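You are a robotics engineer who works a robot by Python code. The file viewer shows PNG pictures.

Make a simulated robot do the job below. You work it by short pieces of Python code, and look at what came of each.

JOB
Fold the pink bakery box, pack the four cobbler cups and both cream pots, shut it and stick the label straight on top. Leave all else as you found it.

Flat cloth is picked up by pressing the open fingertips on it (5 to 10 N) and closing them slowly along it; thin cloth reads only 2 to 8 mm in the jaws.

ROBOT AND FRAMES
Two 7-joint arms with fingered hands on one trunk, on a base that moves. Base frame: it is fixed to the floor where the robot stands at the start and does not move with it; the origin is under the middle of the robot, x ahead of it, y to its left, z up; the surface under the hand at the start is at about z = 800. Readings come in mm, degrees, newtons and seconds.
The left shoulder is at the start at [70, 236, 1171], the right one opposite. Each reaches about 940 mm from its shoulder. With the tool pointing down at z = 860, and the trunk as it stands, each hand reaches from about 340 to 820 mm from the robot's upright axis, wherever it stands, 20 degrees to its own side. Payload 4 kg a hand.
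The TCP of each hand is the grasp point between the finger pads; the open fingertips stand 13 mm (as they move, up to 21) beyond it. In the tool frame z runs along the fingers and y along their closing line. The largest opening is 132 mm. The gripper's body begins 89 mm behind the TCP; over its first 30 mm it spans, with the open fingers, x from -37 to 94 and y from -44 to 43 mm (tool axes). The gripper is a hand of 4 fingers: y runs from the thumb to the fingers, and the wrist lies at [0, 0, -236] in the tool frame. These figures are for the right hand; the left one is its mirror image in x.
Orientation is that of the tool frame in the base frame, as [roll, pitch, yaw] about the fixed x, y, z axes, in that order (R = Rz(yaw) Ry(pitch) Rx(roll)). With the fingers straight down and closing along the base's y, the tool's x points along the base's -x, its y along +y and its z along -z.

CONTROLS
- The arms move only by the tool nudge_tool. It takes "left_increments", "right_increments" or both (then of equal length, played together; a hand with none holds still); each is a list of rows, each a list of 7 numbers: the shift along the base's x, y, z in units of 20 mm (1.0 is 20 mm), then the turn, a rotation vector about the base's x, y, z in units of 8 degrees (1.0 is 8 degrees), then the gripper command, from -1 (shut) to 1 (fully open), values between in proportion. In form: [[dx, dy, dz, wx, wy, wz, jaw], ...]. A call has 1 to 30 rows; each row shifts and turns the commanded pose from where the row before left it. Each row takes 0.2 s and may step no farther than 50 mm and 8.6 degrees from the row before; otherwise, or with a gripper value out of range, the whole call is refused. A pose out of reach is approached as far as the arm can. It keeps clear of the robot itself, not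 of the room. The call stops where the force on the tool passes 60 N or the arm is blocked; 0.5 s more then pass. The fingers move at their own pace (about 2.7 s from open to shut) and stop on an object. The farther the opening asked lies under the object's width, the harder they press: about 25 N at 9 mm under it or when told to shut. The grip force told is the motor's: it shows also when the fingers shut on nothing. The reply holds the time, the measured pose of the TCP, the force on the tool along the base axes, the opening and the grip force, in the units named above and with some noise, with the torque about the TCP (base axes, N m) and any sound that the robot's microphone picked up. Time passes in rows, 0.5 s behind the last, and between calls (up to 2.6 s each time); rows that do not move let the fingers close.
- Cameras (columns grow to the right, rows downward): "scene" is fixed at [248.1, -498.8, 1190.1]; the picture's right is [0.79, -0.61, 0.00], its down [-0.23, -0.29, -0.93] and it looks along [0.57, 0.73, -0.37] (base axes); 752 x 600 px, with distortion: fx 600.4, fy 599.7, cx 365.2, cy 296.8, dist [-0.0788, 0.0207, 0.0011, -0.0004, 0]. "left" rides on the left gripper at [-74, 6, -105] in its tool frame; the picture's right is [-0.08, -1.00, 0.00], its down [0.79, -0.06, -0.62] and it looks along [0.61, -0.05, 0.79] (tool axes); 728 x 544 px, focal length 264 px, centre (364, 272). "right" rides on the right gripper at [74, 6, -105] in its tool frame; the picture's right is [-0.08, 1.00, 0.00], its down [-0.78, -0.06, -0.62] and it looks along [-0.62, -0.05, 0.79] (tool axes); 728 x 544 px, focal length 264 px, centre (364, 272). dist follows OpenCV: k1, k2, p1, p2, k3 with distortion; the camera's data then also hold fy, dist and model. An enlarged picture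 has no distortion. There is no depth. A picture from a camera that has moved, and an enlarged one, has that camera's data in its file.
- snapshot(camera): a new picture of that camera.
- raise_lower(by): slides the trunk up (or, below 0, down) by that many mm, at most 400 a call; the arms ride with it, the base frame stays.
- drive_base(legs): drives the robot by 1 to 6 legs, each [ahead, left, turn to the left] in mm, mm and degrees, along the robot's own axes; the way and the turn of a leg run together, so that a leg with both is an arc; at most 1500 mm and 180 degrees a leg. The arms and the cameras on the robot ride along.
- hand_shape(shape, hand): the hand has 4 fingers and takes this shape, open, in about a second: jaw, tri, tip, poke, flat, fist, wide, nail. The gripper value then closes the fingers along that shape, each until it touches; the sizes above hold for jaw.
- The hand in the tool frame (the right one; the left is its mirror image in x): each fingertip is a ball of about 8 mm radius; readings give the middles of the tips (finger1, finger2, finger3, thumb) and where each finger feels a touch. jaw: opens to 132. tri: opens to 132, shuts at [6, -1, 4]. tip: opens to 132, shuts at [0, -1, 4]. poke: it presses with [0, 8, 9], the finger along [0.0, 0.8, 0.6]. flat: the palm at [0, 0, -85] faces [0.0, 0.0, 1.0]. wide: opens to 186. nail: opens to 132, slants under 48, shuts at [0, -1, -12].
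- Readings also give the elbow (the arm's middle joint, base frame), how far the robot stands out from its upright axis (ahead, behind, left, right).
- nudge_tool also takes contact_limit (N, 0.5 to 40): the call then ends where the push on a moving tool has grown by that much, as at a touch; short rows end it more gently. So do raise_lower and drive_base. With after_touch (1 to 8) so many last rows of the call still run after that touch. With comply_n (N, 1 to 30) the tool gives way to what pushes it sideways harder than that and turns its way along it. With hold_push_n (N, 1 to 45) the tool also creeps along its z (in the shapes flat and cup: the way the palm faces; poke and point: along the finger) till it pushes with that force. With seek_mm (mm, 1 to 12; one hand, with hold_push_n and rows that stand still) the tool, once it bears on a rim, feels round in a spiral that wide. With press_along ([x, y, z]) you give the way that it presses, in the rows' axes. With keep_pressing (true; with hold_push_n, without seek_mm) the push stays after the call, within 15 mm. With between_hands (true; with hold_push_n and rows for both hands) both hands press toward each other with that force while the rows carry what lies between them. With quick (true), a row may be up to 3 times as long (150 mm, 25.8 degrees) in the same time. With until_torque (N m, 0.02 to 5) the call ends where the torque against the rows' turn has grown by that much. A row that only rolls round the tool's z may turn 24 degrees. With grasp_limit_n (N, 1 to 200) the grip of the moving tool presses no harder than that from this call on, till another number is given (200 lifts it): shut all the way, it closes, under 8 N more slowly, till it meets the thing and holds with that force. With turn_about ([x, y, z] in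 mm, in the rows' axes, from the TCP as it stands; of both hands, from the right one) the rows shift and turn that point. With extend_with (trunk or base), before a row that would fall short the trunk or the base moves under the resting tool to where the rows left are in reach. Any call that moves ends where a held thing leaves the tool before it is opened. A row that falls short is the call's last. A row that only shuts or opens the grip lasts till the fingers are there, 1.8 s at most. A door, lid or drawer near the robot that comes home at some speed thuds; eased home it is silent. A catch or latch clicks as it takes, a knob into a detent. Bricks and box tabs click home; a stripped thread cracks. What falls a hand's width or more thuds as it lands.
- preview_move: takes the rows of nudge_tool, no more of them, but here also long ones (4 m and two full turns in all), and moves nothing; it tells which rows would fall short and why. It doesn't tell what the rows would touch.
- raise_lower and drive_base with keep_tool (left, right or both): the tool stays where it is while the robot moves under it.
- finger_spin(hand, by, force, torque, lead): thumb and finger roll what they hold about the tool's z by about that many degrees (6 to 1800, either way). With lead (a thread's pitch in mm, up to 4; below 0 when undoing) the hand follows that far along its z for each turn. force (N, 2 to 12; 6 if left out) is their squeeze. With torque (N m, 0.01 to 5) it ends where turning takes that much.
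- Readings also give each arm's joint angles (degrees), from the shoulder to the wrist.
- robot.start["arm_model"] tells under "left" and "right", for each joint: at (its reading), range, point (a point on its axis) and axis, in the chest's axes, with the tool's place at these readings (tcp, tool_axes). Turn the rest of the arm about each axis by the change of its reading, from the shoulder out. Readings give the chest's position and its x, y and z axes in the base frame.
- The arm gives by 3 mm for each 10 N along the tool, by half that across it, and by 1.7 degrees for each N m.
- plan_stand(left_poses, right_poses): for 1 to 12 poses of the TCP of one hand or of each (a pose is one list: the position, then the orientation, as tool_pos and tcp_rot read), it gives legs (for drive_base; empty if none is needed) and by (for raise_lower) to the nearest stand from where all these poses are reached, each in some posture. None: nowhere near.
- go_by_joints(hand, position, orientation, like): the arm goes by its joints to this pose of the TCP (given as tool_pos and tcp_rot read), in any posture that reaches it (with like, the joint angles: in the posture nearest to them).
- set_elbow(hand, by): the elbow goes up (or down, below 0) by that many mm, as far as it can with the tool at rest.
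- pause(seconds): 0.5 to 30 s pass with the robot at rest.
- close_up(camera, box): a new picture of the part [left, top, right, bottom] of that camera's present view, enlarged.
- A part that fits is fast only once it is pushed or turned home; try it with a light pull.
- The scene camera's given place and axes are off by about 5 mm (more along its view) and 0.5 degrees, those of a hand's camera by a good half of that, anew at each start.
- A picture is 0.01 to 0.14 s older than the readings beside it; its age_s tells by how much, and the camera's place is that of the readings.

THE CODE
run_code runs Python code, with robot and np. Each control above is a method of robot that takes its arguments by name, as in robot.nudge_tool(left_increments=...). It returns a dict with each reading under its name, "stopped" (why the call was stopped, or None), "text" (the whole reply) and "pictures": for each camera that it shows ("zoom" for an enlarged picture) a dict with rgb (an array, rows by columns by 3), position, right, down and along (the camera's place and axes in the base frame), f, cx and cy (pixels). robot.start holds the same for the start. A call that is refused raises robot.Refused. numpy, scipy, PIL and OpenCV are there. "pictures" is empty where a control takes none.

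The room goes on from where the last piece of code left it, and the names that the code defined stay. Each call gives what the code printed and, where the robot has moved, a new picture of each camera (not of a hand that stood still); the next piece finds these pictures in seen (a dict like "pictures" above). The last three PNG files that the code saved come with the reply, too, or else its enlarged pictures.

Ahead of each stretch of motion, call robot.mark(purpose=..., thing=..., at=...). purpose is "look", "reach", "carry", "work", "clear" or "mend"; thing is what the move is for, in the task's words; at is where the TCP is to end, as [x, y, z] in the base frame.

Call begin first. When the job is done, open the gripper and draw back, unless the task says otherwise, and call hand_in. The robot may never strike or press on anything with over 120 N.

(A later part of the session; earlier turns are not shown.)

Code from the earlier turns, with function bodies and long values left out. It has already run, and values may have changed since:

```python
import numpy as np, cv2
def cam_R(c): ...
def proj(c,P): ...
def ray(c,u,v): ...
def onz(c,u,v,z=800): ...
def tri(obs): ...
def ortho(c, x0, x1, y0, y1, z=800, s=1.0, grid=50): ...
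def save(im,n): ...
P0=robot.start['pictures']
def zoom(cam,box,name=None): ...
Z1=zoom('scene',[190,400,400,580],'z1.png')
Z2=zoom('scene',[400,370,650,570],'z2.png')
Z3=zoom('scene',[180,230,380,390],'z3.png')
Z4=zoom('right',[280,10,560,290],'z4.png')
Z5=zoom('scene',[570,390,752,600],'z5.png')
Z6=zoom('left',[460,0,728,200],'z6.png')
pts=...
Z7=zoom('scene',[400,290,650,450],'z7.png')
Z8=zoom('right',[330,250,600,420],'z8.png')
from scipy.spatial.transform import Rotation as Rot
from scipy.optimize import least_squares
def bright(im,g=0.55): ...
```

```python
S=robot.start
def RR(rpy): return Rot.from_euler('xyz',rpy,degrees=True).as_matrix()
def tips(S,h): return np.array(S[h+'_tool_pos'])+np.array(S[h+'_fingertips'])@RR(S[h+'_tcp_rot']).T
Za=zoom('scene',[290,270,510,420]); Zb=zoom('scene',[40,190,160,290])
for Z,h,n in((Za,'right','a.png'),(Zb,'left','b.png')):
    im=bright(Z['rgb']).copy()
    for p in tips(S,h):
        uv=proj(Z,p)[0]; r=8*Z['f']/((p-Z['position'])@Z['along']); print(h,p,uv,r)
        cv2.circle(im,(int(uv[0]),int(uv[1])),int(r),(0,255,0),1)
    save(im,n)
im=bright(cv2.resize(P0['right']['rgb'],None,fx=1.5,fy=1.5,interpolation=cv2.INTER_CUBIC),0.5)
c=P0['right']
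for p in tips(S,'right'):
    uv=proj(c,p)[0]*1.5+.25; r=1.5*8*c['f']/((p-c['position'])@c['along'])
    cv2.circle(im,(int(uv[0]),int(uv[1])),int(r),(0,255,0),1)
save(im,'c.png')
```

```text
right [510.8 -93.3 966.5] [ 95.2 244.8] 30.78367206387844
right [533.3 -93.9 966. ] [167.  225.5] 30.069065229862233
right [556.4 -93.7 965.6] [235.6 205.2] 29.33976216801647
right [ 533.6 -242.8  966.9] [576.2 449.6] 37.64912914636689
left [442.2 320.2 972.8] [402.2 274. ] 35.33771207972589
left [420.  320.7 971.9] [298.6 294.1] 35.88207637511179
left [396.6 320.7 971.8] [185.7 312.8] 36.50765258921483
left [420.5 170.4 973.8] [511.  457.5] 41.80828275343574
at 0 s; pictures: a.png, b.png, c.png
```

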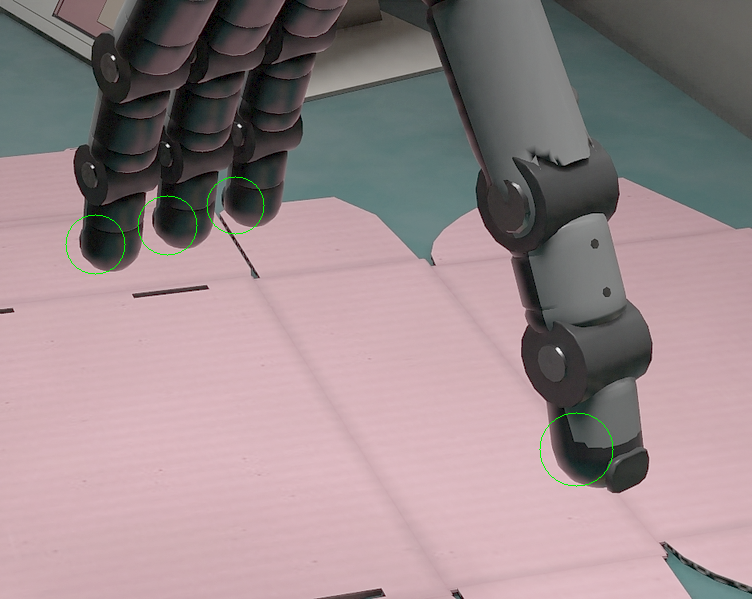

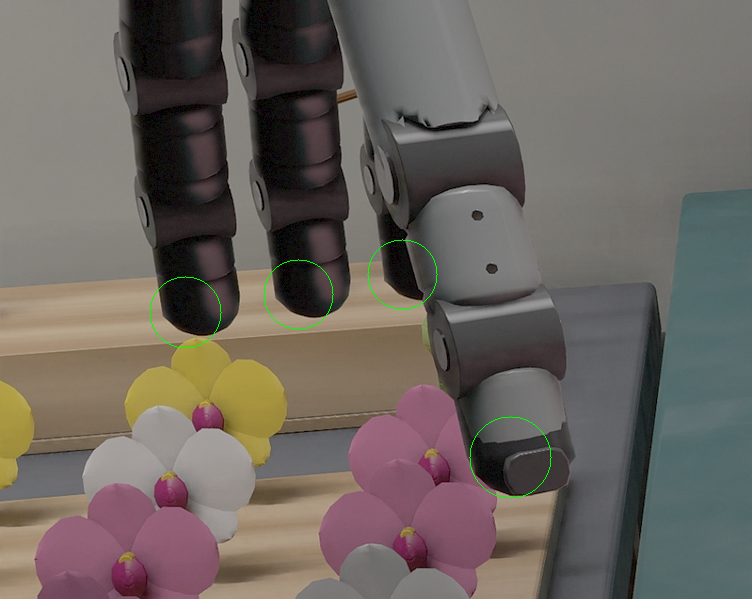

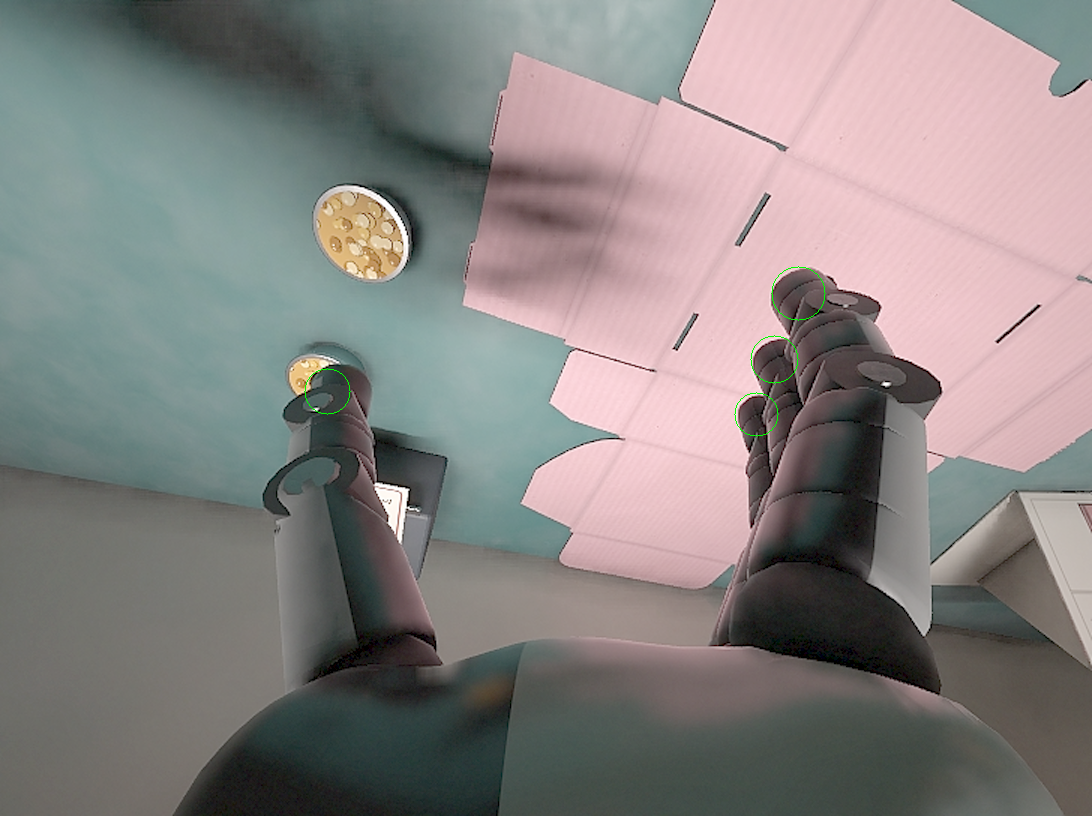

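```python
def corr(c,p):
    d=dict(c); R=cam_R(c); dR=Rot.from_rotvec(np.radians(p[3:6])).as_matrix()
    R2=dR@R; d['right'],d['down'],d['along']=R2; d['position']=c['position']+p[:3]@R; return d
Zname={id(Z1):'scene',id(Z2):'scene',id(Z3):'scene',id(Z7):'scene',id(Za):'scene',id(Zb):'scene',id(Z4):'right',id(Z8):'right',id(Z6):'left',id(P0['right']):'right',id(P0['left']):'left'}
Rr=P0['right'];Ll=P0['left']
def f15(u,v): return ((u-.25)/1.5,(v-.25)/1.5)
pts={'inRF':[(Z1,442,557),(Z4,215,48)],'outRF':[(Z1,363,343),(Z4,405,106)],'earFRi':[(Z1,349,317),(Z4,432,110)],'earFRe':[(Z1,340,331),(Z4,428,95)],
'inRB':[(Z2,238,482),(Z4,148,376)],'outRB':[(Z2,152,306),(Z4,279,426)],'baseFR':[(Z1,329,176),(Z4,561,179),(Z6,639,232)],'baseBR':[(Z2,72,175),(Z4,398,461)],
's1a':[(Z1,389,150),(Z4,547,234)],'s1b':[(Z1,488,135),(Z4,507,299)],'s1c':[(Z1,391,158),(Z4,539,230)],'s2a':[(Z1,634,112),(Z4,454,388)],'s2b':[(Z1,727,97),(Z4,426,435)],'s2c':[(Z1,729,104),(Z4,419,432)],
'ear1':[(Z1,152,362),(Z6,567,502)],'ear2':[(Z1,104,312),(Z6,492,502)],'fwR':[(Z1,80,213),(Z6,398,457)],'notchR':[(Z1,74,27),(Z6,183,303),(Rr,*f15(1059,61))],
'earBR1':[(Z2,297,265),(Z4,260,502),(Z8,98,93)],'earBR2':[(Z2,296,217),(Z4,289,525),(Z8,138,124)],'earBRroot':[(Z2,248,146),(Z8,222,151)],
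'lidhR':[(Z2,248,134),(Z8,233,158)],'lf1':[(Z2,487,205),(Z8,73,214)],'lf2':[(Z2,615,183),(Z8,47,274)],'lf3':[(Z2,566,84),(Z8,137,318)],'lidFR':[(Z2,576,80),(Z8,134,323)],
'fwL':[(Z3,75,481),(Ll,*f15(603,34))],'outLF':[(Z3,264,368)],'inLF':[(Z3,263,291)],'baseFL':[(Z3,283,455),(Rr,*f15(1078,279))],'baseBL':[(Z3,694,405)],
's3a':[(Z3,343,450),(Rr,*f15(1041,307))],'s3b':[(Z3,429,440),(Rr,*f15(998,343))],'s4a':[(Z3,559,424)],'s4b':[(Z3,641,415)],
'inLB':[(Rr,*f15(1026,471))],'lidFL':[(Z7,325,161),(Z8,428,383)],'lidhL':[(Z7,48,191)],'tuckR':[(Z7,701,338),(Z8,116,375)],'tuckmid':[(Z7,580,245)],'tuckroot':[(Z7,584,371)],
'tab1a':[(Z1,505,545)],'tab1b':[(Z1,514,552)],'tab1c':[(Z1,620,528)],'tab1d':[(Z1,623,518)],'inRroot':[(Z1,378,341),(Z4,401,116)],'earFRroot':[(Z1,88,212),(Z6,403,453)]}
tR=tips(S,'right');tL=tips(S,'left')
known=[(Za,tR[0],110,240),(Za,tR[1],183,218),(Za,tR[2],253,197),(Za,tR[3],592,448),(Zb,tL[2],200,298),(Zb,tL[1],312,281),(Zb,tL[3],518,450),(Rr,tR[0],*f15(799,294)),(Rr,tR[1],*f15(775,362)),(Rr,tR[2],*f15(758,417))]
names=list(pts); cams=['scene','right','left']
def res(x):
    cp={n:x[6*i:6*i+6] for i,n in enumerate(cams)}; z0=x[18]; r=[]
    for i,n in enumerate(names):
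        P=[x[19+2*i],x[20+2*i],z0]
        for c,u,v in pts[n]:
            r+=list((proj(corr(c,cp[Zname[id(c)]]),P)[0]-[u,v])/1.5)
    for c,P,u,v in known: r+=list((proj(corr(c,cp[Zname[id(c)]]),P)[0]-[u,v])/(4 if c is not Rr else 1.5))
    r+=list(cp['scene']/[4,4,7,.5,.5,.5])+list(cp['right']/[2.5,2.5,3.5,.3,.3,.3])+list(cp['left']/[2.5,2.5,3.5,.3,.3,.3])
    return np.array(r)
x0=np.r_[np.zeros(18),803,np.concatenate([onz(*pts[n][0],803)[:2] for n in names])]
sol=least_squares(res,x0,loss='soft_l1'); x=sol.x
np.set_printoptions(precision=2)
print(x[:18].reshape(3,6),x[18],np.sqrt(np.mean(sol.fun**2)))
CP={n:x[6*i:6*i+6].copy() for i,n in enumerate(cams)}
XY={n:x[19+2*i:21+2*i] for i,n in enumerate(names)}
d=(XY['inLF']-XY['inRF'])+(XY['lidFL']-XY['lidFR'])+(XY['fwL']-XY['fwR']); yaw=np.degrees(np.arctan2(d[1],d[0]))-90
cen=(XY['baseFL']+XY['baseFR']+XY['baseBL']+XY['baseBR'])/4; print(yaw,cen)
c_,s_=np.cos(np.radians(yaw)),np.sin(np.radians(yaw))
for n in names: q=XY[n]-cen; print(n,round(q[0]*c_+q[1]*s_,1),round(-q[0]*s_+q[1]*c_,1))
```

```text
[[-1.73  1.62  7.27  0.01  0.27  0.1 ]
 [-0.87  0.1  -1.43  0.04  0.1   0.27]
 [-3.06 -0.35  5.74 -0.02  0.36  0.08]] 801.0841526778856 0.5110285674447101
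-22.288349479386028 [615.84  55.4 ]
inRF -73.5 -283.6
outRF -80.8 -202.1
earFRi -83.1 -190.4
earFRe -86.7 -195.1
inRB 73.0 -284.0
outRB 80.0 -201.8
baseFR -79.6 -122.3
baseBR 80.6 -121.5
s1a -58.6 -113.7
s1b -25.8 -114.0
s1c -58.7 -118.3
s2a 25.2 -114.1
s2b 58.3 -114.0
s2c 57.6 -118.5
ear1 -139.2 -194.2
ear2 -151.9 -168.9
fwR -157.5 -120.3
notchR -157.5 -10.0
earBR1 138.7 -194.5
earBR2 151.5 -168.9
earBRroot 155.0 -121.3
lidhR 158.4 -113.6
lf1 224.2 -181.0
lf2 279.6 -181.0
lf3 304.9 -113.8
lidFR 310.6 -113.0
fwL -157.5 120.9
outLF -81.0 202.3
inLF -74.0 284.8
baseFL -81.2 121.8
baseBL 80.2 122.0
s3a -58.7 119.5
s3b -26.0 119.3
s4a 25.0 119.5
s4b 57.7 118.8
inLB 71.4 286.6
lidFL 311.1 110.0
lidhL 157.5 114.7
tuckR 375.6 -102.1
tuckmid 381.5 -8.8
tuckroot 313.3 -108.6
tab1a -57.5 -284.0
tab1b -55.8 -286.7
tab1c -28.2 -286.4
tab1d -26.6 -283.5
inRroot -76.8 -202.3
earFRroot -155.4 -120.4
at 0 s; pictures: none, as the robot has not moved
```

```python
np.set_printoptions(precision=1)
BOX={'c':np.array([cen[0],cen[1],799.0]),'yaw':yaw}
def Rb(): return Rot.from_euler('z',BOX['yaw'],degrees=True).as_matrix()
def W(p): return BOX['c']+np.array(p,float)@Rb().T
def B(p): return (np.array(p,float)-BOX['c'])@Rb()
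def cS(c): return corr(c,CP['scene'])
def cR(c): return corr(c,CP['right'])
def cL(c): return corr(c,CP['left'])
sc=cS(P0['scene'])
p,e=tri([(sc,478,579),(cR(Rr),241,155)]);print('cup1',p,B(p),e)
for n,(u,v) in {'cup2':(638,568)}.items(): p=onz(sc,u,v,828);print(n,p,B(p))
for n,(u,v) in {'cup3':(142,187),'pot1':(219,117),'pot2':(164,53)}.items(): p=onz(cS(Z3),u,v,828);print(n,p,B(p))
p,e=tri([(sc,*f15(198,487)),(cL(Ll),*f15(157,40))]);print('orchid table corner',p,B(p),e)
zt=p[2]
for u,v in[(157,40),(180,280)]: print('edge',B(onz(cL(Ll),*f15(u,v),zt)))
for u,v in[(198,487),(0,505)]: print('edge',B(onz(sc,*f15(u,v),zt)))
for u,v in[(130,0),(1090,480)]: print('table edge',B(onz(cL(Ll),*f15(u,v),799)))
for u,v in[(0,465),(555,557)]: print('wall',B(onz(cR(Rr),*f15(u,v),799)))
for u,v in[(941,735),(1080,866)]: print('disp',B(onz(sc,*f15(u,v),799)))
for u,v in[(380,357),(470,410),(630,418)]: print('card',B(onz(sc,*f15(u,v),799)))
p,e=tri([(cS(Z5),367,152),(cR(Rr),*f15(409,488))]);print('label',p,B(p),e)
for u,v in[(367,152),(551,310),(652,94)]: print('label',B(onz(cS(Z5),u,v,p[2])))
for u,v in[(527,290),(525,375),(610,268),(735,335),(715,390)]: print('base',onz(cL(Ll),*f15(u,v),250))
AM=S['arm_model']
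def fk(h,q,chest=None):
    m=AM[h]; R=np.eye(3); t=np.zeros(3); ax=[];pt=[]
    for i in range(7):
        a=np.array(m['axis'][i]);a/=np.linalg.norm(a);p=np.array(m['point'][i])
        ax.append(R@a);pt.append(R@p+t)
        Ri=Rot.from_rotvec(a*np.radians(q[i]-m['at'][i])).as_matrix()
        t=R@(p-Ri@p)+t;R=R@Ri
    P=R@np.array(m['tcp'])+t; T=R@np.array(m['tool_axes']).T
    ax=np.array(ax);pt=np.array(pt)
    if chest is not None:
        cp,cr=chest; P=cp+cr@P;T=cr@T;ax=ax@cr.T;pt=pt@cr.T+cp
    return P,T,ax,pt
def chest_of(S): return np.array(S['chest position']),np.array(S['chest axes']).T
def ik(h,P,T,q0,chest,n=80,qn=None):
    q=np.array(q0,float);rg=np.array(AM[h]['range']);mid=rg.mean(1);hw=(rg[:,1]-rg[:,0])/2
    for it in range(n):
        p,t,ax,pt=fk(h,q,chest)
        e=np.r_[(P-p)/300,Rot.from_matrix(T@t.T).as_rotvec()]
        J=np.vstack([np.cross(ax,p-pt).T/300,ax.T])
        w=np.ones(7)
        g=-((q-mid)/hw)**5*0.15
        for k in range(3):
            Jw=J*w; Ji=Jw.T@np.linalg.inv(Jw@Jw.T+1e-4*np.eye(6))
            dq=w*(Ji@e+(np.eye(7)-Ji@Jw)@g*(it<n-10))
            bad=((q<=rg[:,0]+1e-6)&(dq<0))|((q>=rg[:,1]-1e-6)&(dq>0))
            if not bad.any():break
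            w[bad]=0
        dq=np.degrees(dq); dq*=min(1,12/max(1e-9,abs(dq).max())); q=np.clip(q+dq,rg[:,0],rg[:,1])
    p,t,ax,pt=fk(h,q,chest)
    return q,np.linalg.norm(P-p),np.degrees(np.linalg.norm(Rot.from_matrix(T@t.T).as_rotvec())),np.minimum(q-rg[:,0],rg[:,1]-q).min(),pt[3]
print(fk('right',S['right_joint angles'],chest_of(S))[0],fk('left',S['left_joint angles'],chest_of(S))[0])
```

```text
cup1 [ 517.5 -281.4  825. ] [  36.8 -349.    26. ] [np.float64(2.2), np.float64(2.2)]
cup2 [ 620.9 -353.9  828. ] [ 159.9 -376.8   29. ]
cup3 [640.7 435.1 828. ] [-121.   360.8   29. ]
pot1 [715.9 507.4 828. ] [-78.9 456.2  29. ]
pot2 [742.7 628.9 828. ] [-100.1  578.7   29. ]
orchid table corner [498.1 481.7 765.6] [-270.6  349.8  -33.4] [np.float64(0.4), np.float64(0.4)]
edge [-271.1  349.9  -33.4]
edge [-427.7  347.   -33.4]
edge [-270.2  349.6  -33.4]
edge [-482.7  357.   -33.4]
table edge [-251.7  337.4    0. ]
table edge [-220.3 -503.3    0. ]
wall [ 389.9 -700.2    0. ]
wall [ 371. -111.    0.]
disp [ 237.6 -268.9    0. ]
disp [ 241.8 -383.5    0. ]
card [-27.1 708.4   0. ]
card [ 61.2 430.7   0. ]
card [248.8 348.2   0. ]
label [ 693.1 -289.9  872.7] [ 202.4 -290.2   73.7] [np.float64(0.9), np.float64(0.9)]
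label [ 203.7 -289.4   73.7]
label [ 205.3 -365.5   73.7]
label [ 318.8 -287.1   73.7]
base [159.8 274.3 250. ]
base [-58.5 269.5 250. ]
base [220.  104.7 250. ]
base [  89.6 -209.7  250. ]
base [ -66.3 -216.1  250. ]
[ 530.5 -166.3  972.9] [415.5 245.7 979. ]
at 0 s; pictures: none, as the robot has not moved
```

```python
ST={'s':S}
def upd(r):
    ST['s']=r; return r
def pose(h,s=None):
    s=s or ST['s']; return np.array(s[h+'_tool_pos'],float),RR(s[h+'_tcp_rot'])
def rep(r=None):
    r=r or ST['s']
    print('t',r.get('clock'),'stopped:',r['stopped'])
    for h in('left','right'):
        if h+'_tool_pos' not in r: continue
        p,T=pose(h,r)
        print(h,'B',B(p),'z',(Rb().T@T[:,2]).round(2).tolist(),'y',(Rb().T@T[:,1]).round(2).tolist(),'F',Rb().T@np.array(r[h+'_wrist_force']),'w',r[h+'_gripper_width'],'g',r[h+'_gripper_force'],'q',np.round(r[h+'_joint angles']).astype(int).tolist())
    for l in r['text'].split('\n'):
        if any(k in l.lower() for k in('sound','click','thud','touch','short','heard','micro')): print('   ',l)
goal=W([-530,-40,0]); th=np.radians(yaw)
V=np.array([[np.sin(th)/th,-(1-np.cos(th))/th],[(1-np.cos(th))/th,np.sin(th)/th]])
a,l=np.linalg.solve(V,goal[:2]); print(goal,a,l)
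robot.mark(purpose='reach',thing='pink bakery box',at=W([4,-208,172]).tolist())
r=upd(robot.drive_base(legs=[[float(a),float(l),float(yaw)]])); print(r['text']); rep()
```

```text
[110.3 219.4 799. ] 66.2018538462642 238.07004251987576
clock: 2.3
left_tool_pos: [588.0, 291.0, 976.7]
left_tcp_rot: [-179.9, -0.2, 158.0]
left_wrist_force: [0.6, -0.3, 0.3]
left_torque: [-0.01, 0.0, 0.0]
left_gripper_width: 131.8
left_gripper_force: 0.0
left_shape: jaw
left_fingertips: [[-22.8, 73.7, 4.5], [-0.6, 74.2, 5.4], [22.8, 74.2, 5.5], [-0.9, -76.1, 3.5]]
left_joint angles: [126.7, 52.1, -110.6, 128.0, -83.7, 22.8, -106.8]
left_elbow: [539.2, 576.7, 1302.8]
right_tool_pos: [541.1, -133.8, 970.5]
right_tcp_rot: [-179.9, -0.3, 158.0]
right_wrist_force: [-0.5, 0.6, 0.9]
right_torque: [-0.01, 0.0, 0.02]
right_gripper_width: 131.8
right_gripper_force: 0.1
right_shape: jaw
right_fingertips: [[22.9, 74.3, 4.5], [0.4, 73.7, 5.0], [-22.7, 73.9, 5.4], [0.1, -75.2, 4.1]]
right_joint angles: [116.2, 31.7, -106.9, 99.7, -83.8, 21.3, 65.8]
right_elbow: [288.3, -274.6, 1300.1]
trunk travel left (down, up): [-650.0, 290.0]
robot x, y, heading: [113.6, 219.5, -21.8]
stands out: [586.0, 288.0, 568.0, 467.0]
chest position: [113.6, 220.3, 1169.5]
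chest axes: [[0.9269, -0.3752, -0.0038], [0.3752, 0.9269, -0.0011], [0.004, -0.0004, 1.0]]
t 2.3 stopped: None
left B [-115.1  207.4  177.7] z [-0.0, -0.0, -1.0] y [-0.01, 1.0, -0.0] F [ 0.7 -0.1  0.3] w 131.8 g 0.0 q [127, 52, -111, 128, -84, 23, -107]
right B [   2.6 -203.4  171.5] z [-0.01, -0.0, -1.0] y [-0.01, 1.0, -0.0] F [-0.7  0.4  0.9] w 131.8 g 0.1 q [116, 32, -107, 100, -84, 21, 66]
at 2 s; pictures: scene, right, left
```

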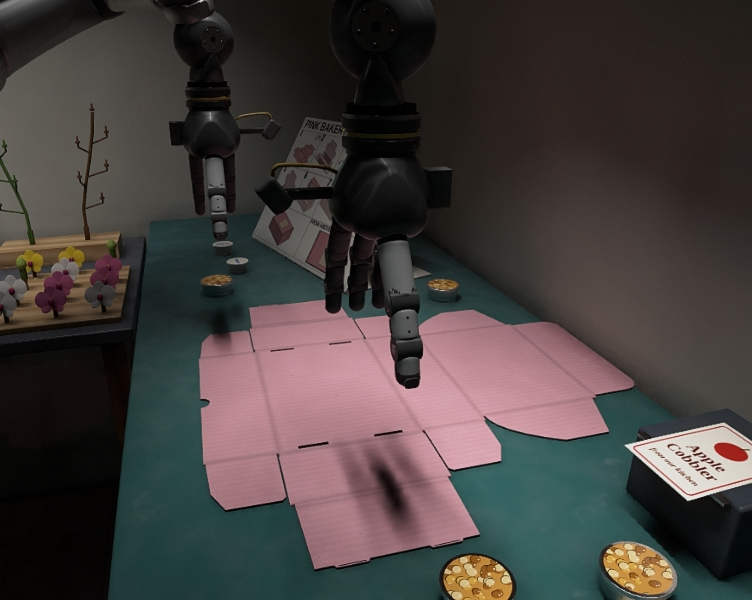

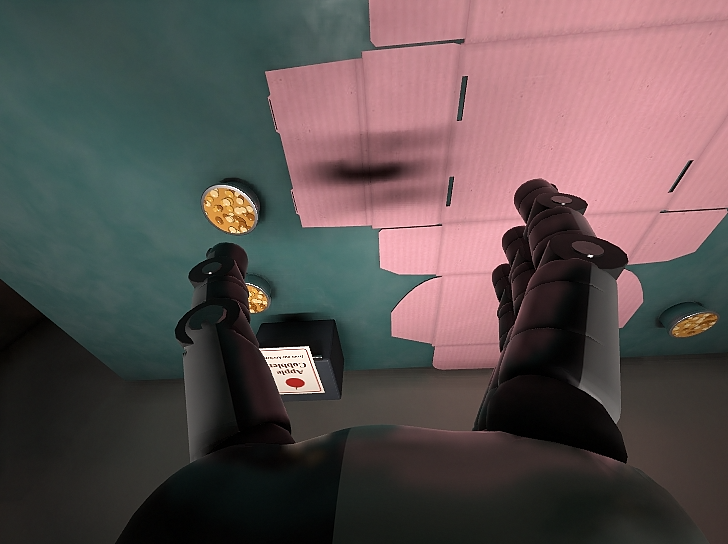

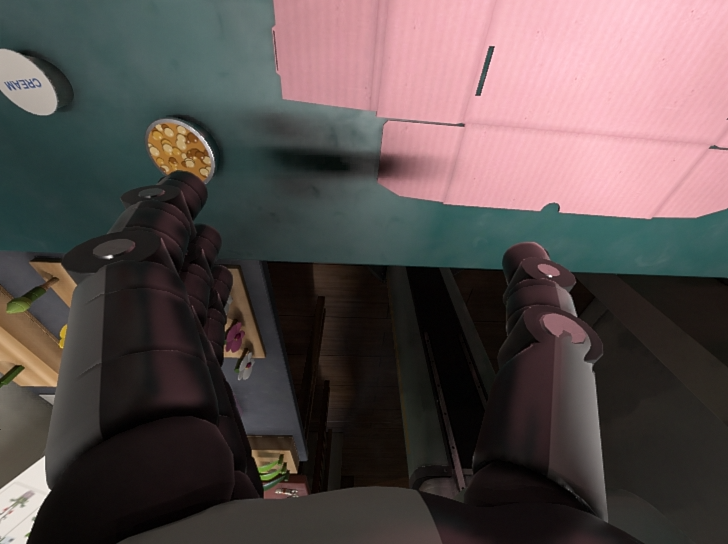

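```python
ANG=dict(F=0,Bk=0,FR=0,FL=0,BR=0,BL=0,R=0,L=0,R1=0,R2=0,L1=0,L2=0,lid=0,lR=0,lL=0,tuck=0)
def hinge(p,a,deg):
    M=np.eye(4);R=Rot.from_rotvec(np.array(a,float)*np.radians(deg)).as_matrix();M[:3,:3]=R;p=np.array(p,float);M[:3,3]=p-R@p;return M
HZ=1.5
def frames(A):
    f={'base':np.eye(4)}
    f['F']=hinge([-80.5,0,HZ],[0,1,0],A['F']);f['Bk']=hinge([80.5,0,HZ],[0,-1,0],A['Bk'])
    f['lid']=f['Bk']@hinge([158,0,HZ],[0,-1,0],A['lid']);f['tuck']=f['lid']@hinge([311.5,0,HZ],[0,-1,0],A['tuck'])
    for n,s in(('R',-1),('L',1)):
        f['F'+n]=f['F']@hinge([0,s*120,HZ],[s,0,0],A['F'+n]);f['B'+n]=f['Bk']@hinge([0,s*120,HZ],[s,0,0],A['B'+n])
        f['l'+n]=f['lid']@hinge([0,s*112,HZ],[s,0,0],A['l'+n])
        f[n]=hinge([0,s*123,HZ],[s,0,0],A[n]);f[n+'1']=f[n]@hinge([0,s*201,HZ],[s,0,0],A[n+'1']);f[n+'2']=f[n+'1']@hinge([0,s*208,HZ],[s,0,0],A[n+'2'])
    return f
POLY={'base':[(-80.5,-122),(80.5,-122),(80.5,122),(-80.5,122)],'F':[(-80.5,-120.5),(-157.5,-120.5),(-157.5,120.5),(-80.5,120.5)],'Bk':[(80.5,-120.5),(158,-120.5),(158,120.5),(80.5,120.5)],
'lid':[(158,-113),(311,-113),(311,113),(158,113)],'tuck':[(312,-108.5),(365,-108.5),(376,-102),(380,-90),(380,90),(376,102),(365,108.5),(312,108.5)]}
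for n,s in(('R',-1),('L',1)):
    e=[(83,120.5),(83,190.5),(86.7,195),(139,194.5),(152,169),(155.3,120.5)]
    POLY['F'+n]=[(-a,s*b) for a,b in e];POLY['B'+n]=[(a,s*b) for a,b in e]
    POLY['l'+n]=[(a,s*b) for a,b in[(159,113),(164,138),(178,160),(200,175),(224,181),(279.6,181),(305,113)]]
    POLY[n]=[(-80.5,s*123),(-80.5,s*202),(80.5,s*202),(80.5,s*123)]
    POLY[n+'1']=[(-76.8,s*201),(-76.5,s*208),(76.5,s*208),(76.8,s*201)]
    POLY[n+'2']=[(-76.5,s*208),(-73.4,s*284),(73.4,s*284),(76.5,s*208)]
def bp(n,p,A=None):
    M=frames(A or ANG)[n]; p=np.array(p,float); return p@M[:3,:3].T+M[:3,3]
def overlay(c,A=None,g=0.6,z=3,only=None,scale=1):
    im=bright(c['rgb'],g).copy()
    if scale!=1: im=cv2.resize(im,None,fx=scale,fy=scale,interpolation=cv2.INTER_CUBIC)
    for n,pl in POLY.items():
        if only and n not in only: continue
        P=W(bp(n,[(a,b,z) for a,b in pl],A))
        for i in range(len(P)):
            seg=np.linspace(P[i],P[(i+1)%len(P)],8);uv=(proj(c,seg)+.5)*scale-.5
            if (abs(uv)<4000).all(): cv2.polylines(im,[np.round(uv*8).astype(np.int32)],False,(0,255,0),1,cv2.LINE_AA,3)
    return im
P1=dict(seen)
save(overlay(cR(P1['right']),z=2,scale=1.5),'a.png');save(overlay(cL(P1['left']),z=2,scale=1.5),'b.png')
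p,e=tri([(cS(P1['scene']),443,284),(cR(P1['right']),695,323)]);print('cup4',B(p),e)
p,e=tri([(cS(P1['scene']),217,280),(cL(P1['left']),180,150)]);print('cup3',B(p),e)
def ori(phi,tilt=0,taz=0):
    # box-frame: tool y azimuth phi with tool down; then wrist leaned by tilt toward azimuth taz
    y=np.array([np.cos(np.radians(phi)),np.sin(np.radians(phi)),0]);z=np.array([0,0,-1.]);T=np.c_[np.cross(y,z),y,z]
    a=np.array([-np.sin(np.radians(taz)),np.cos(np.radians(taz)),0])
    return Rb()@Rot.from_rotvec(a*np.radians(tilt)).as_matrix()@T
def chk(h,p,T,q0=None):
    q,ep,er,m,el=ik(h,W(p),T,q0 if q0 is not None else ST['s'][h+'_joint angles'],chest_of(ST['s']))
    print(h,np.round(p),'q',np.round(q).astype(int),'err %.1f %.1f margin %.0f'%(ep,er,m),'elbow',B(el).round()); return q
chk('left',[0,60,20],ori(180,30,90))
for ph in(0,180):
  for t in(0,15,30): chk('right',[-140,-40,10],ori(ph,t,180))
for ph in(90,270):
  for t in(0,30): chk('right',[115,-180,10],ori(ph,t,270))
```

```text
cup4 [254.9 252.4  22.2] [np.float64(0.9), np.float64(0.9)]
cup3 [-118.9  381.2   20.8] [np.float64(1.7), np.float64(1.7)]
left [ 0 60 20] q [ 83  44 -94  99 -58  11 -34] err 0.0 0.0 margin 26 elbow [-196.  420.  336.]
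right [-140  -40   10] q [ 83  17 -93 105 -84  -3 172] err 32.9 7.9 margin 0 elbow [-121. -343.  328.]
right [-140  -40   10] q [ 74  24 -87 116 -84 -25 172] err 49.5 12.1 margin 0 elbow [-141. -383.  282.]
right [-140  -40   10] q [ 59  29 -83 127 -84 -56 172] err 56.1 13.9 margin 0 elbow [-183. -411.  210.]
right [-140  -40   10] q [ 104    9 -114  115  -65    4   14] err 0.0 0.0 margin 19 elbow [-119. -297.  441.]
right [-140  -40   10] q [ 107    3 -116  124  -67  -13   28] err 0.0 0.0 margin 17 elbow [-123. -261.  457.]
right [-140  -40   10] q [ 110  -11 -122  129  -72  -27   49] err 0.0 0.0 margin 12 elbow [-139. -181.  469.]
right [ 115 -180   10] q [  97   14 -116   62  -71   17   50] err 0.0 0.0 margin 13 elbow [-117. -331.  398.]
right [ 115 -180   10] q [  86   33 -100   66  -60   26   39] err 0.0 0.0 margin 24 elbow [-152. -436.  346.]
right [ 115 -180   10] q [  99   13 -121   64  -67   20 -128] err 0.0 0.0 margin 17 elbow [-118. -327.  410.]
right [ 115 -180   10] q [  92   33 -112   69  -50   32 -134] err 0.0 0.0 margin 34 elbow [-151. -435.  371.]
at 2 s; pictures: a.png, b.png
```

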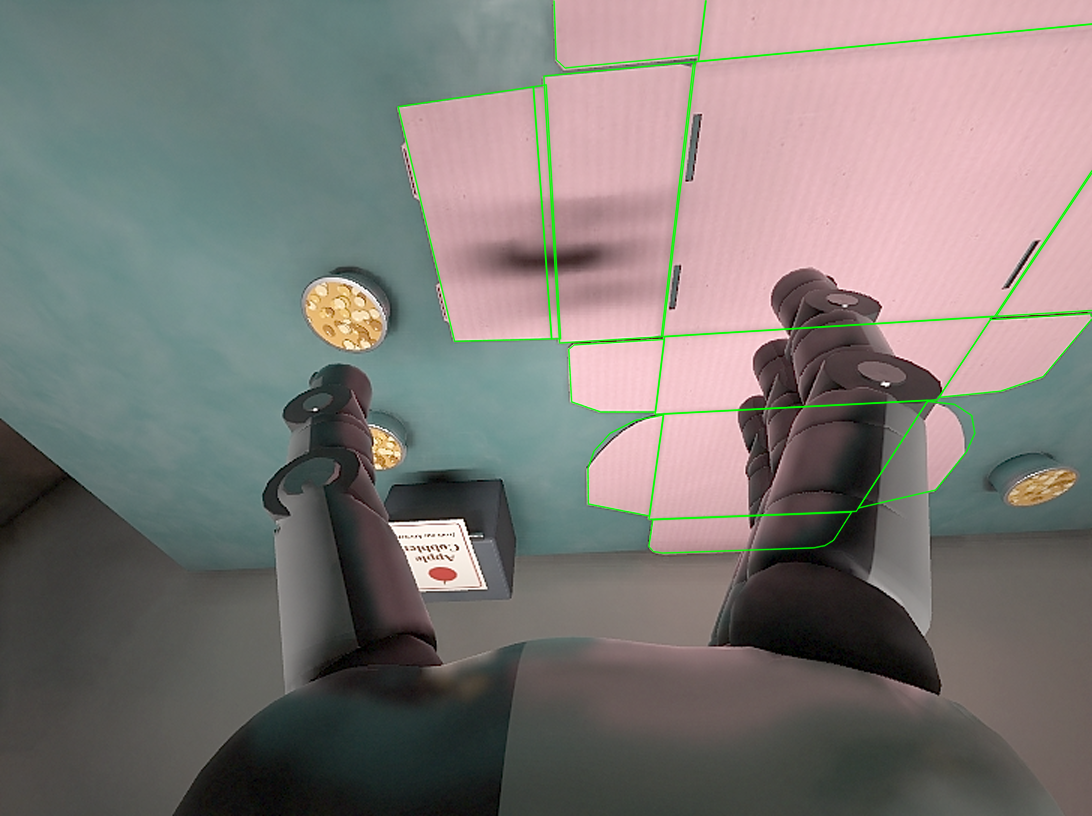

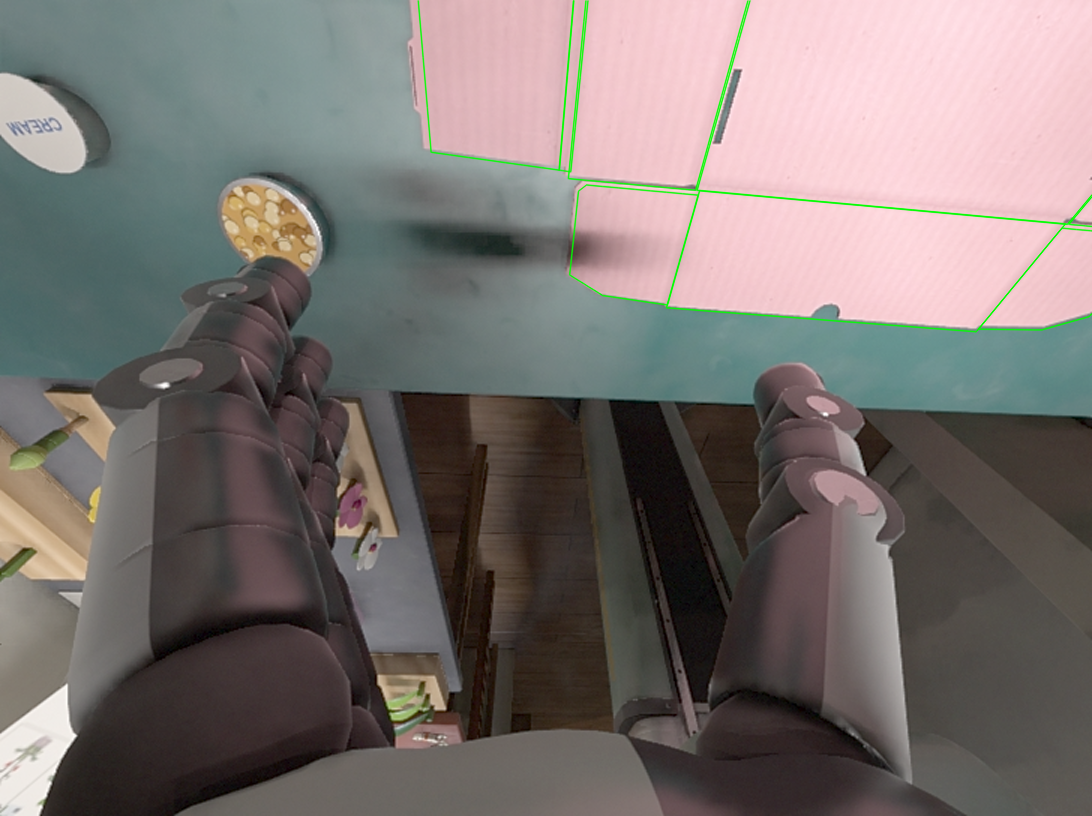

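```python
from scipy.interpolate import PchipInterpolator
JAW={'left':1.0,'right':1.0}
def jw(w): return float(np.clip(w/66.0-1,-1,1))
def dense(h,wps,start=None,N=400):
    p0,T0=start or pose(h); Ps=[p0]+[np.array(w[0],float) for w in wps]; Ts=[T0]+[w[1] for w in wps]
    js=[JAW[h]]
    for w in wps: js.append(jw(w[2]) if len(w)>2 and w[2] is not None else js[-1])
    rv=[Rot.from_matrix(Ts[i+1]@Ts[i].T).as_rotvec() for i in range(len(wps))]
    c=[max(np.linalg.norm(Ps[i+1]-Ps[i])/50,np.degrees(np.linalg.norm(rv[i]))/8.6,1e-3) for i in range(len(wps))]
    return Ps,Ts,js,rv,np.array(c)
def rows_for(h,wps,n,start=None,ease=True,knots=None):
    Ps,Ts,js,rv,c=dense(h,wps,start)
    if knots is not None: c=np.array(knots,float)
    s=np.r_[0,np.cumsum(c)]/c.sum()
    f=PchipInterpolator(s,np.array(Ps)@Rb(),axis=0)
    if ease and n>=5:
        v=np.minimum(1,np.minimum(np.arange(1,n+1),np.arange(n,0,-1))/2.5)
    else: v=np.ones(n)
    t=np.cumsum(v)/v.sum(); out=[];pp,Tp=Ps[0],Ts[0];poses=[]
    for ti in t:
        ti=min(ti,1.0);i=min(np.searchsorted(s,ti,side='right')-1,len(wps)-1);a=(ti-s[i])/(s[i+1]-s[i])
        p=f(ti)@Rb().T;T=Rot.from_rotvec(rv[i]*a).as_matrix()@Ts[i]
        j=js[i]+(js[i+1]-js[i])*min(1,a*1.3)
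        out.append(list((p-pp)/20)+list(np.degrees(Rot.from_matrix(T@Tp.T).as_rotvec())/8)+[float(j)]);pp,Tp=p,T;poses.append((p,T))
    return [[float(x) for x in r] for r in out],poses
def okrows(R,vmax=48,wmax=8.4): R=np.array(R); return (np.linalg.norm(R[:,:3],axis=1)*20<=vmax).all() and (np.linalg.norm(R[:,3:6],axis=1)*8<=wmax).all()
def plan(left=None,right=None,n=1,vmax=45,wmax=8.3,ease=True,knots=None):
    while True:
        d={h+'_increments':rows_for(h,w,n,ease=ease,knots=knots)[0] for h,w in(('left',left),('right',right)) if w}
        if all(okrows(R,vmax,wmax) for R in d.values()): return d
        n+=1
def prev(d):
    n=len(next(iter(d.values())))
    r=robot.preview_move(**{k:v[:30] for k,v in d.items()}); print(n,'rows:',r['text'][:600])
def run(d,show=True,**kw):
    n=len(next(iter(d.values())))
    for i in range(0,n,30):
        part={k:v[i:i+30] for k,v in d.items()}
        r=upd(robot.nudge_tool(**part,**kw))
        for k,v in part.items(): JAW[k.split('_')[0]]=v[-1][6]
        if r['stopped']: break
    if show: rep(r)
    return r
def mv(left=None,right=None,n=1,vmax=45,wmax=8.3,ease=True,knots=None,show=True,**kw): return run(plan(left,right,n,vmax,wmax,ease,knots),show,**kw)
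def at(tip,off,T): return W(tip)-T@np.array(off,float)
def mark(purpose,thing,P): robot.mark(purpose=purpose,thing=thing,at=[float(x) for x in P])
TL=ori(180,30,90); PL=at([0,55,11+15],[-23,8,5],TL)
TR=ori(180,10,180); PR=W([-140,-40,35])
d=plan(left=[(PL,TL,0)],right=[(PR,TR,34)])
prev(d)
mark('reach','front wall of the box',PR)
r=upd(robot.hand_shape(shape='nail',hand='right')); print(r['right_fingertips'])
```

```text
13 rows: every row is in reach
left fingertips at the last pose, as now bent (base frame): [[575.0, 131.0, 826.0], [567.0, 113.0, 838.0], [560.0, 94.0, 849.0], [706.0, 56.0, 839.0]]
right fingertips at the last pose, as now bent (base frame): [[395.0, 77.0, 818.0], [403.0, 98.0, 818.0], [412.0, 120.0, 818.0], [539.0, 43.0, 845.0]]
[[23.1, 100.1, -9.8], [0.4, 73.7, 5.0], [-23.2, 100.5, -10.4], [0.0, -76.5, 4.2]]
at 3 s; pictures: scene
```

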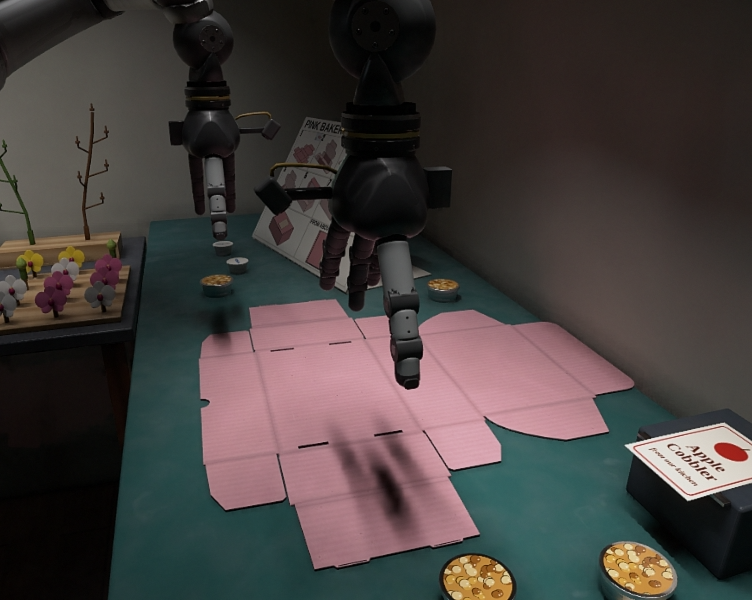

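```python
TR=ori(180,0,180); PR=W([-140,-40,40])
d=plan(left=[(PL,TL,0)],right=[(PR,TR,34)],n=14)
r=run(d)
print(r['right_fingertips'],r['left_fingertips'])
def zat(cam,P,half,name=None,g=0.6,asp=1.25):
    c=robot.snapshot(camera=cam)['pictures'][cam]; cc=corr(c,CP[cam]); uv=proj(cc,P)[0]
    hp=half*c['f']/((P-cc['position'])@cc['along']); H,Wd=c['rgb'].shape[:2]
    box=[max(0,uv[0]-hp*asp),max(0,uv[1]-hp),min(Wd,uv[0]+hp*asp),min(H,uv[1]+hp)]
    z=corr(zoom(cam,box),CP[cam])
    if name: save(bright(z['rgb'],g),name)
    return z
Zs=zat('scene',W([-165,-40,70]),75,'a.png',0.45)
```

```text
t 7.1 stopped: None
left B [ 7.2 36.7 40.6] z [-0.0, -0.5, -0.87] y [-1.0, 0.0, 0.0] F [-0.3 -0.1 -0.1] w 1.6 g 0.0 q [96, 40, -109, 101, -48, 16, -26]
right B [-140.7  -39.3   38.3] z [0.0, -0.0, -1.0] y [-1.0, 0.0, -0.0] F [-0.6 -0.1  0.8] w 34.9 g 0.1 q [112, 7, -116, 118, -60, 9, 18]
[[23.2, 102.2, -12.6], [0.6, 25.2, -11.2], [-23.4, 102.2, -13.1], [0.6, -27.2, -13.0]] [[-22.4, 3.8, 5.4], [-0.3, 3.3, 4.7], [23.5, 3.9, 4.7], [-0.1, -14.1, 2.8]]
at 7 s; pictures: scene, right, left, a.png
```

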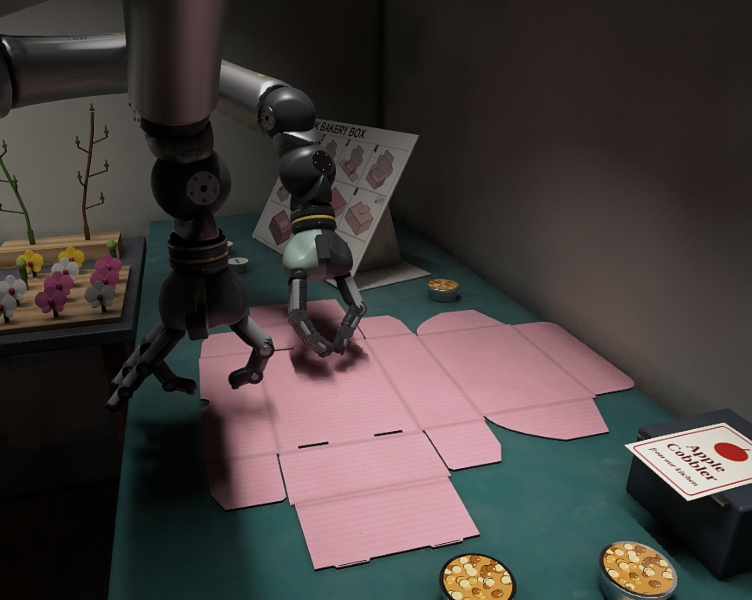

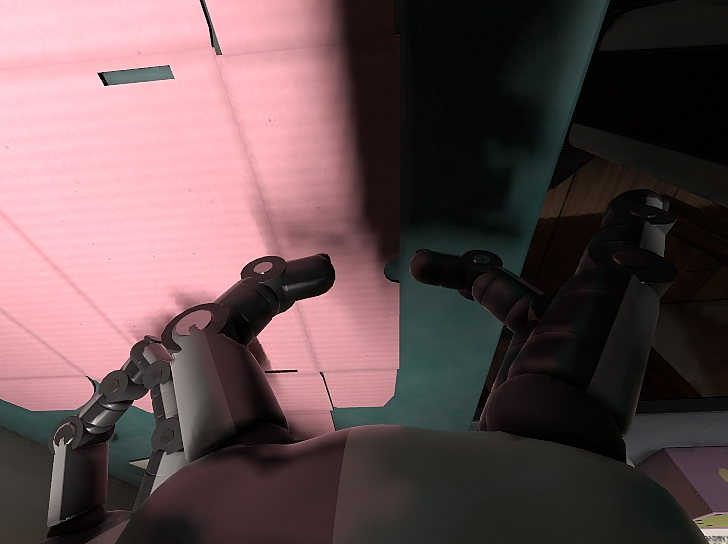

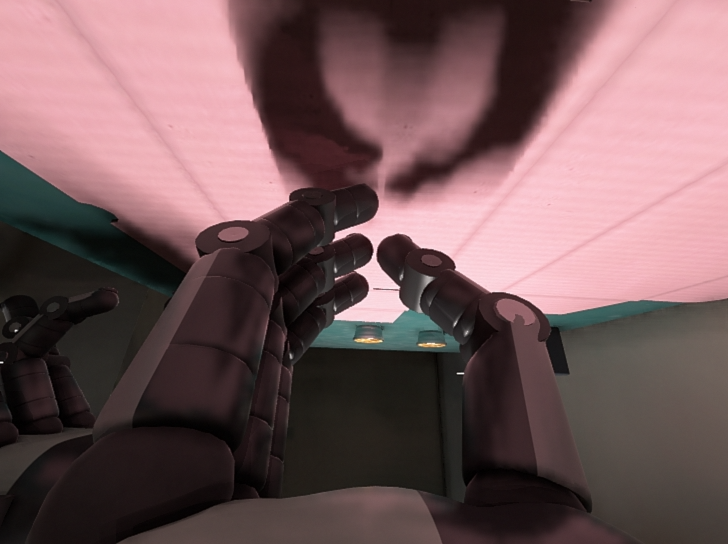

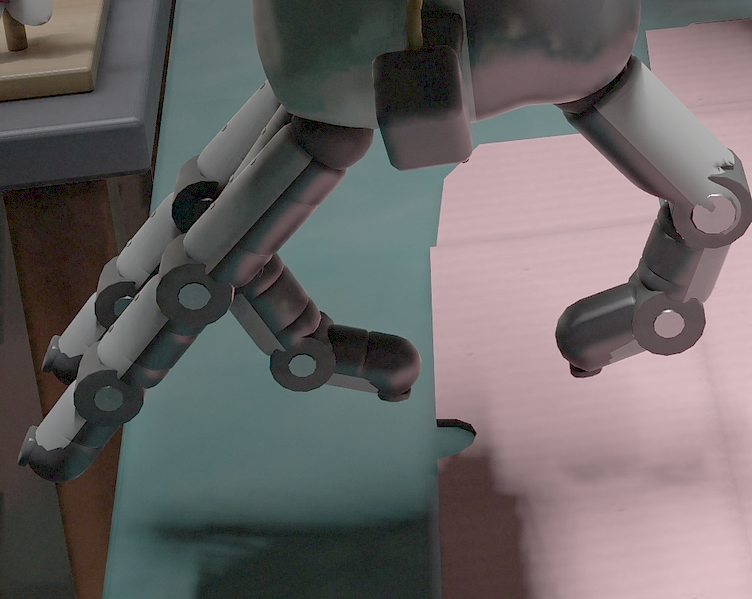

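```python
tR=tips(ST['s'],'right')
Zn=zat('scene',(tR[1]+tR[3])/2,38,'a.png',0.4)
Zn2=zat('left',tR[3],30,'b.png',0.4)
Zc=zoom('scene',[295,110,425,275]); save(bright(Zc['rgb'],0.6),'c.png')
print(B(tR))
```

```text
[[-243.   -62.1   50.8]
 [-165.9  -39.7   49.5]
 [-242.8  -15.5   51.1]
 [-113.5  -39.9   51.3]]
at 7 s; pictures: a.png, b.png, c.png
```

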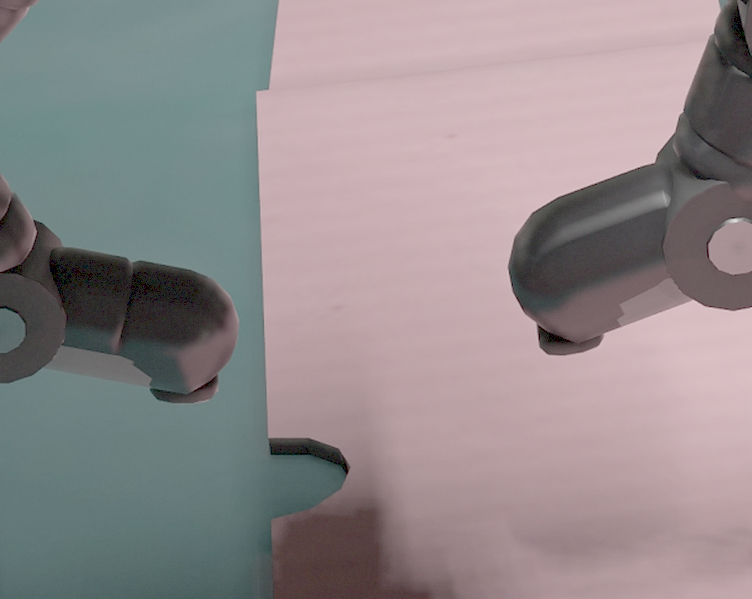

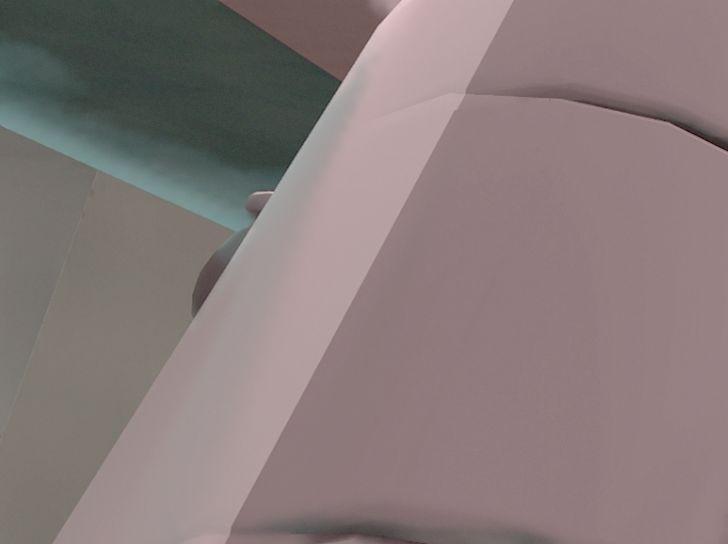

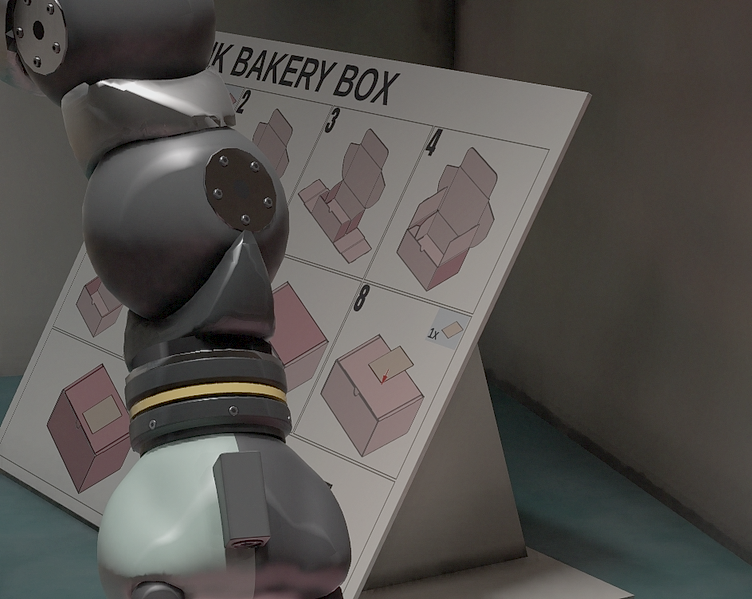

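```python
c=cR(seen['right'])
for u,v in[(607,2),(560,160),(520,290)]: print('table edge',B(onz(c,u,v,799)))
for u,v in[(400,100),(399,230),(399,330)]: print('wall edge',B(onz(c,u,v,801)))
def rel(h,d,n=1,rot=None,w=None):
    d=Rb()@np.array(d,float); rv=np.zeros(3) if rot is None else Rb()@np.array(rot,float)
    j=JAW[h] if w is None else jw(w)
    return [[float(x) for x in list(d/20/n)+list(rv/8/n)+[j]] for _ in range(n)]
mark('work','base of the box',PL-[0,0,18])
r=run({'left_increments':rel('left',[0,0,-24],8)},contact_limit=3)
print(B(tips(r,'left')))
```

```text
table edge [-239.8 -128.     0. ]
table edge [-243.6  -69.2    0. ]
table edge [-248.5   22.5    0. ]
wall edge [-159.9 -102.4    2. ]
wall edge [-159.6  -35.2    2. ]
wall edge [-159.9   58.9    2. ]
t 9.2 stopped: stopped in row 8 (left hand): the force on the tool changed by as much as was asked; the commanded pose now lies on the row's line, as far along as the tool got
left B [ 7.6 39.  25.1] z [-0.0, -0.5, -0.87] y [-1.0, 0.0, 0.0] F [ 0.4 -0.2  1.1] w 0.0 g 25.3 q [94, 40, -109, 100, -47, 15, -27]
right B [-140.6  -38.9   38.2] z [0.0, -0.0, -1.0] y [-1.0, 0.01, -0.0] F [-0.4  0.   0.5] w 34.6 g 0.0 q [112, 7, -116, 118, -60, 9, 18]
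    left_touch: [[-28.2, -10.7, 7.6], -, -, -]
[[16.1 60.  14.7]
 [-1.3 35.9 18.8]
 [15.  19.2 36.3]
 [ 8.9 39.  24.7]]
at 9 s; pictures: scene, left
```

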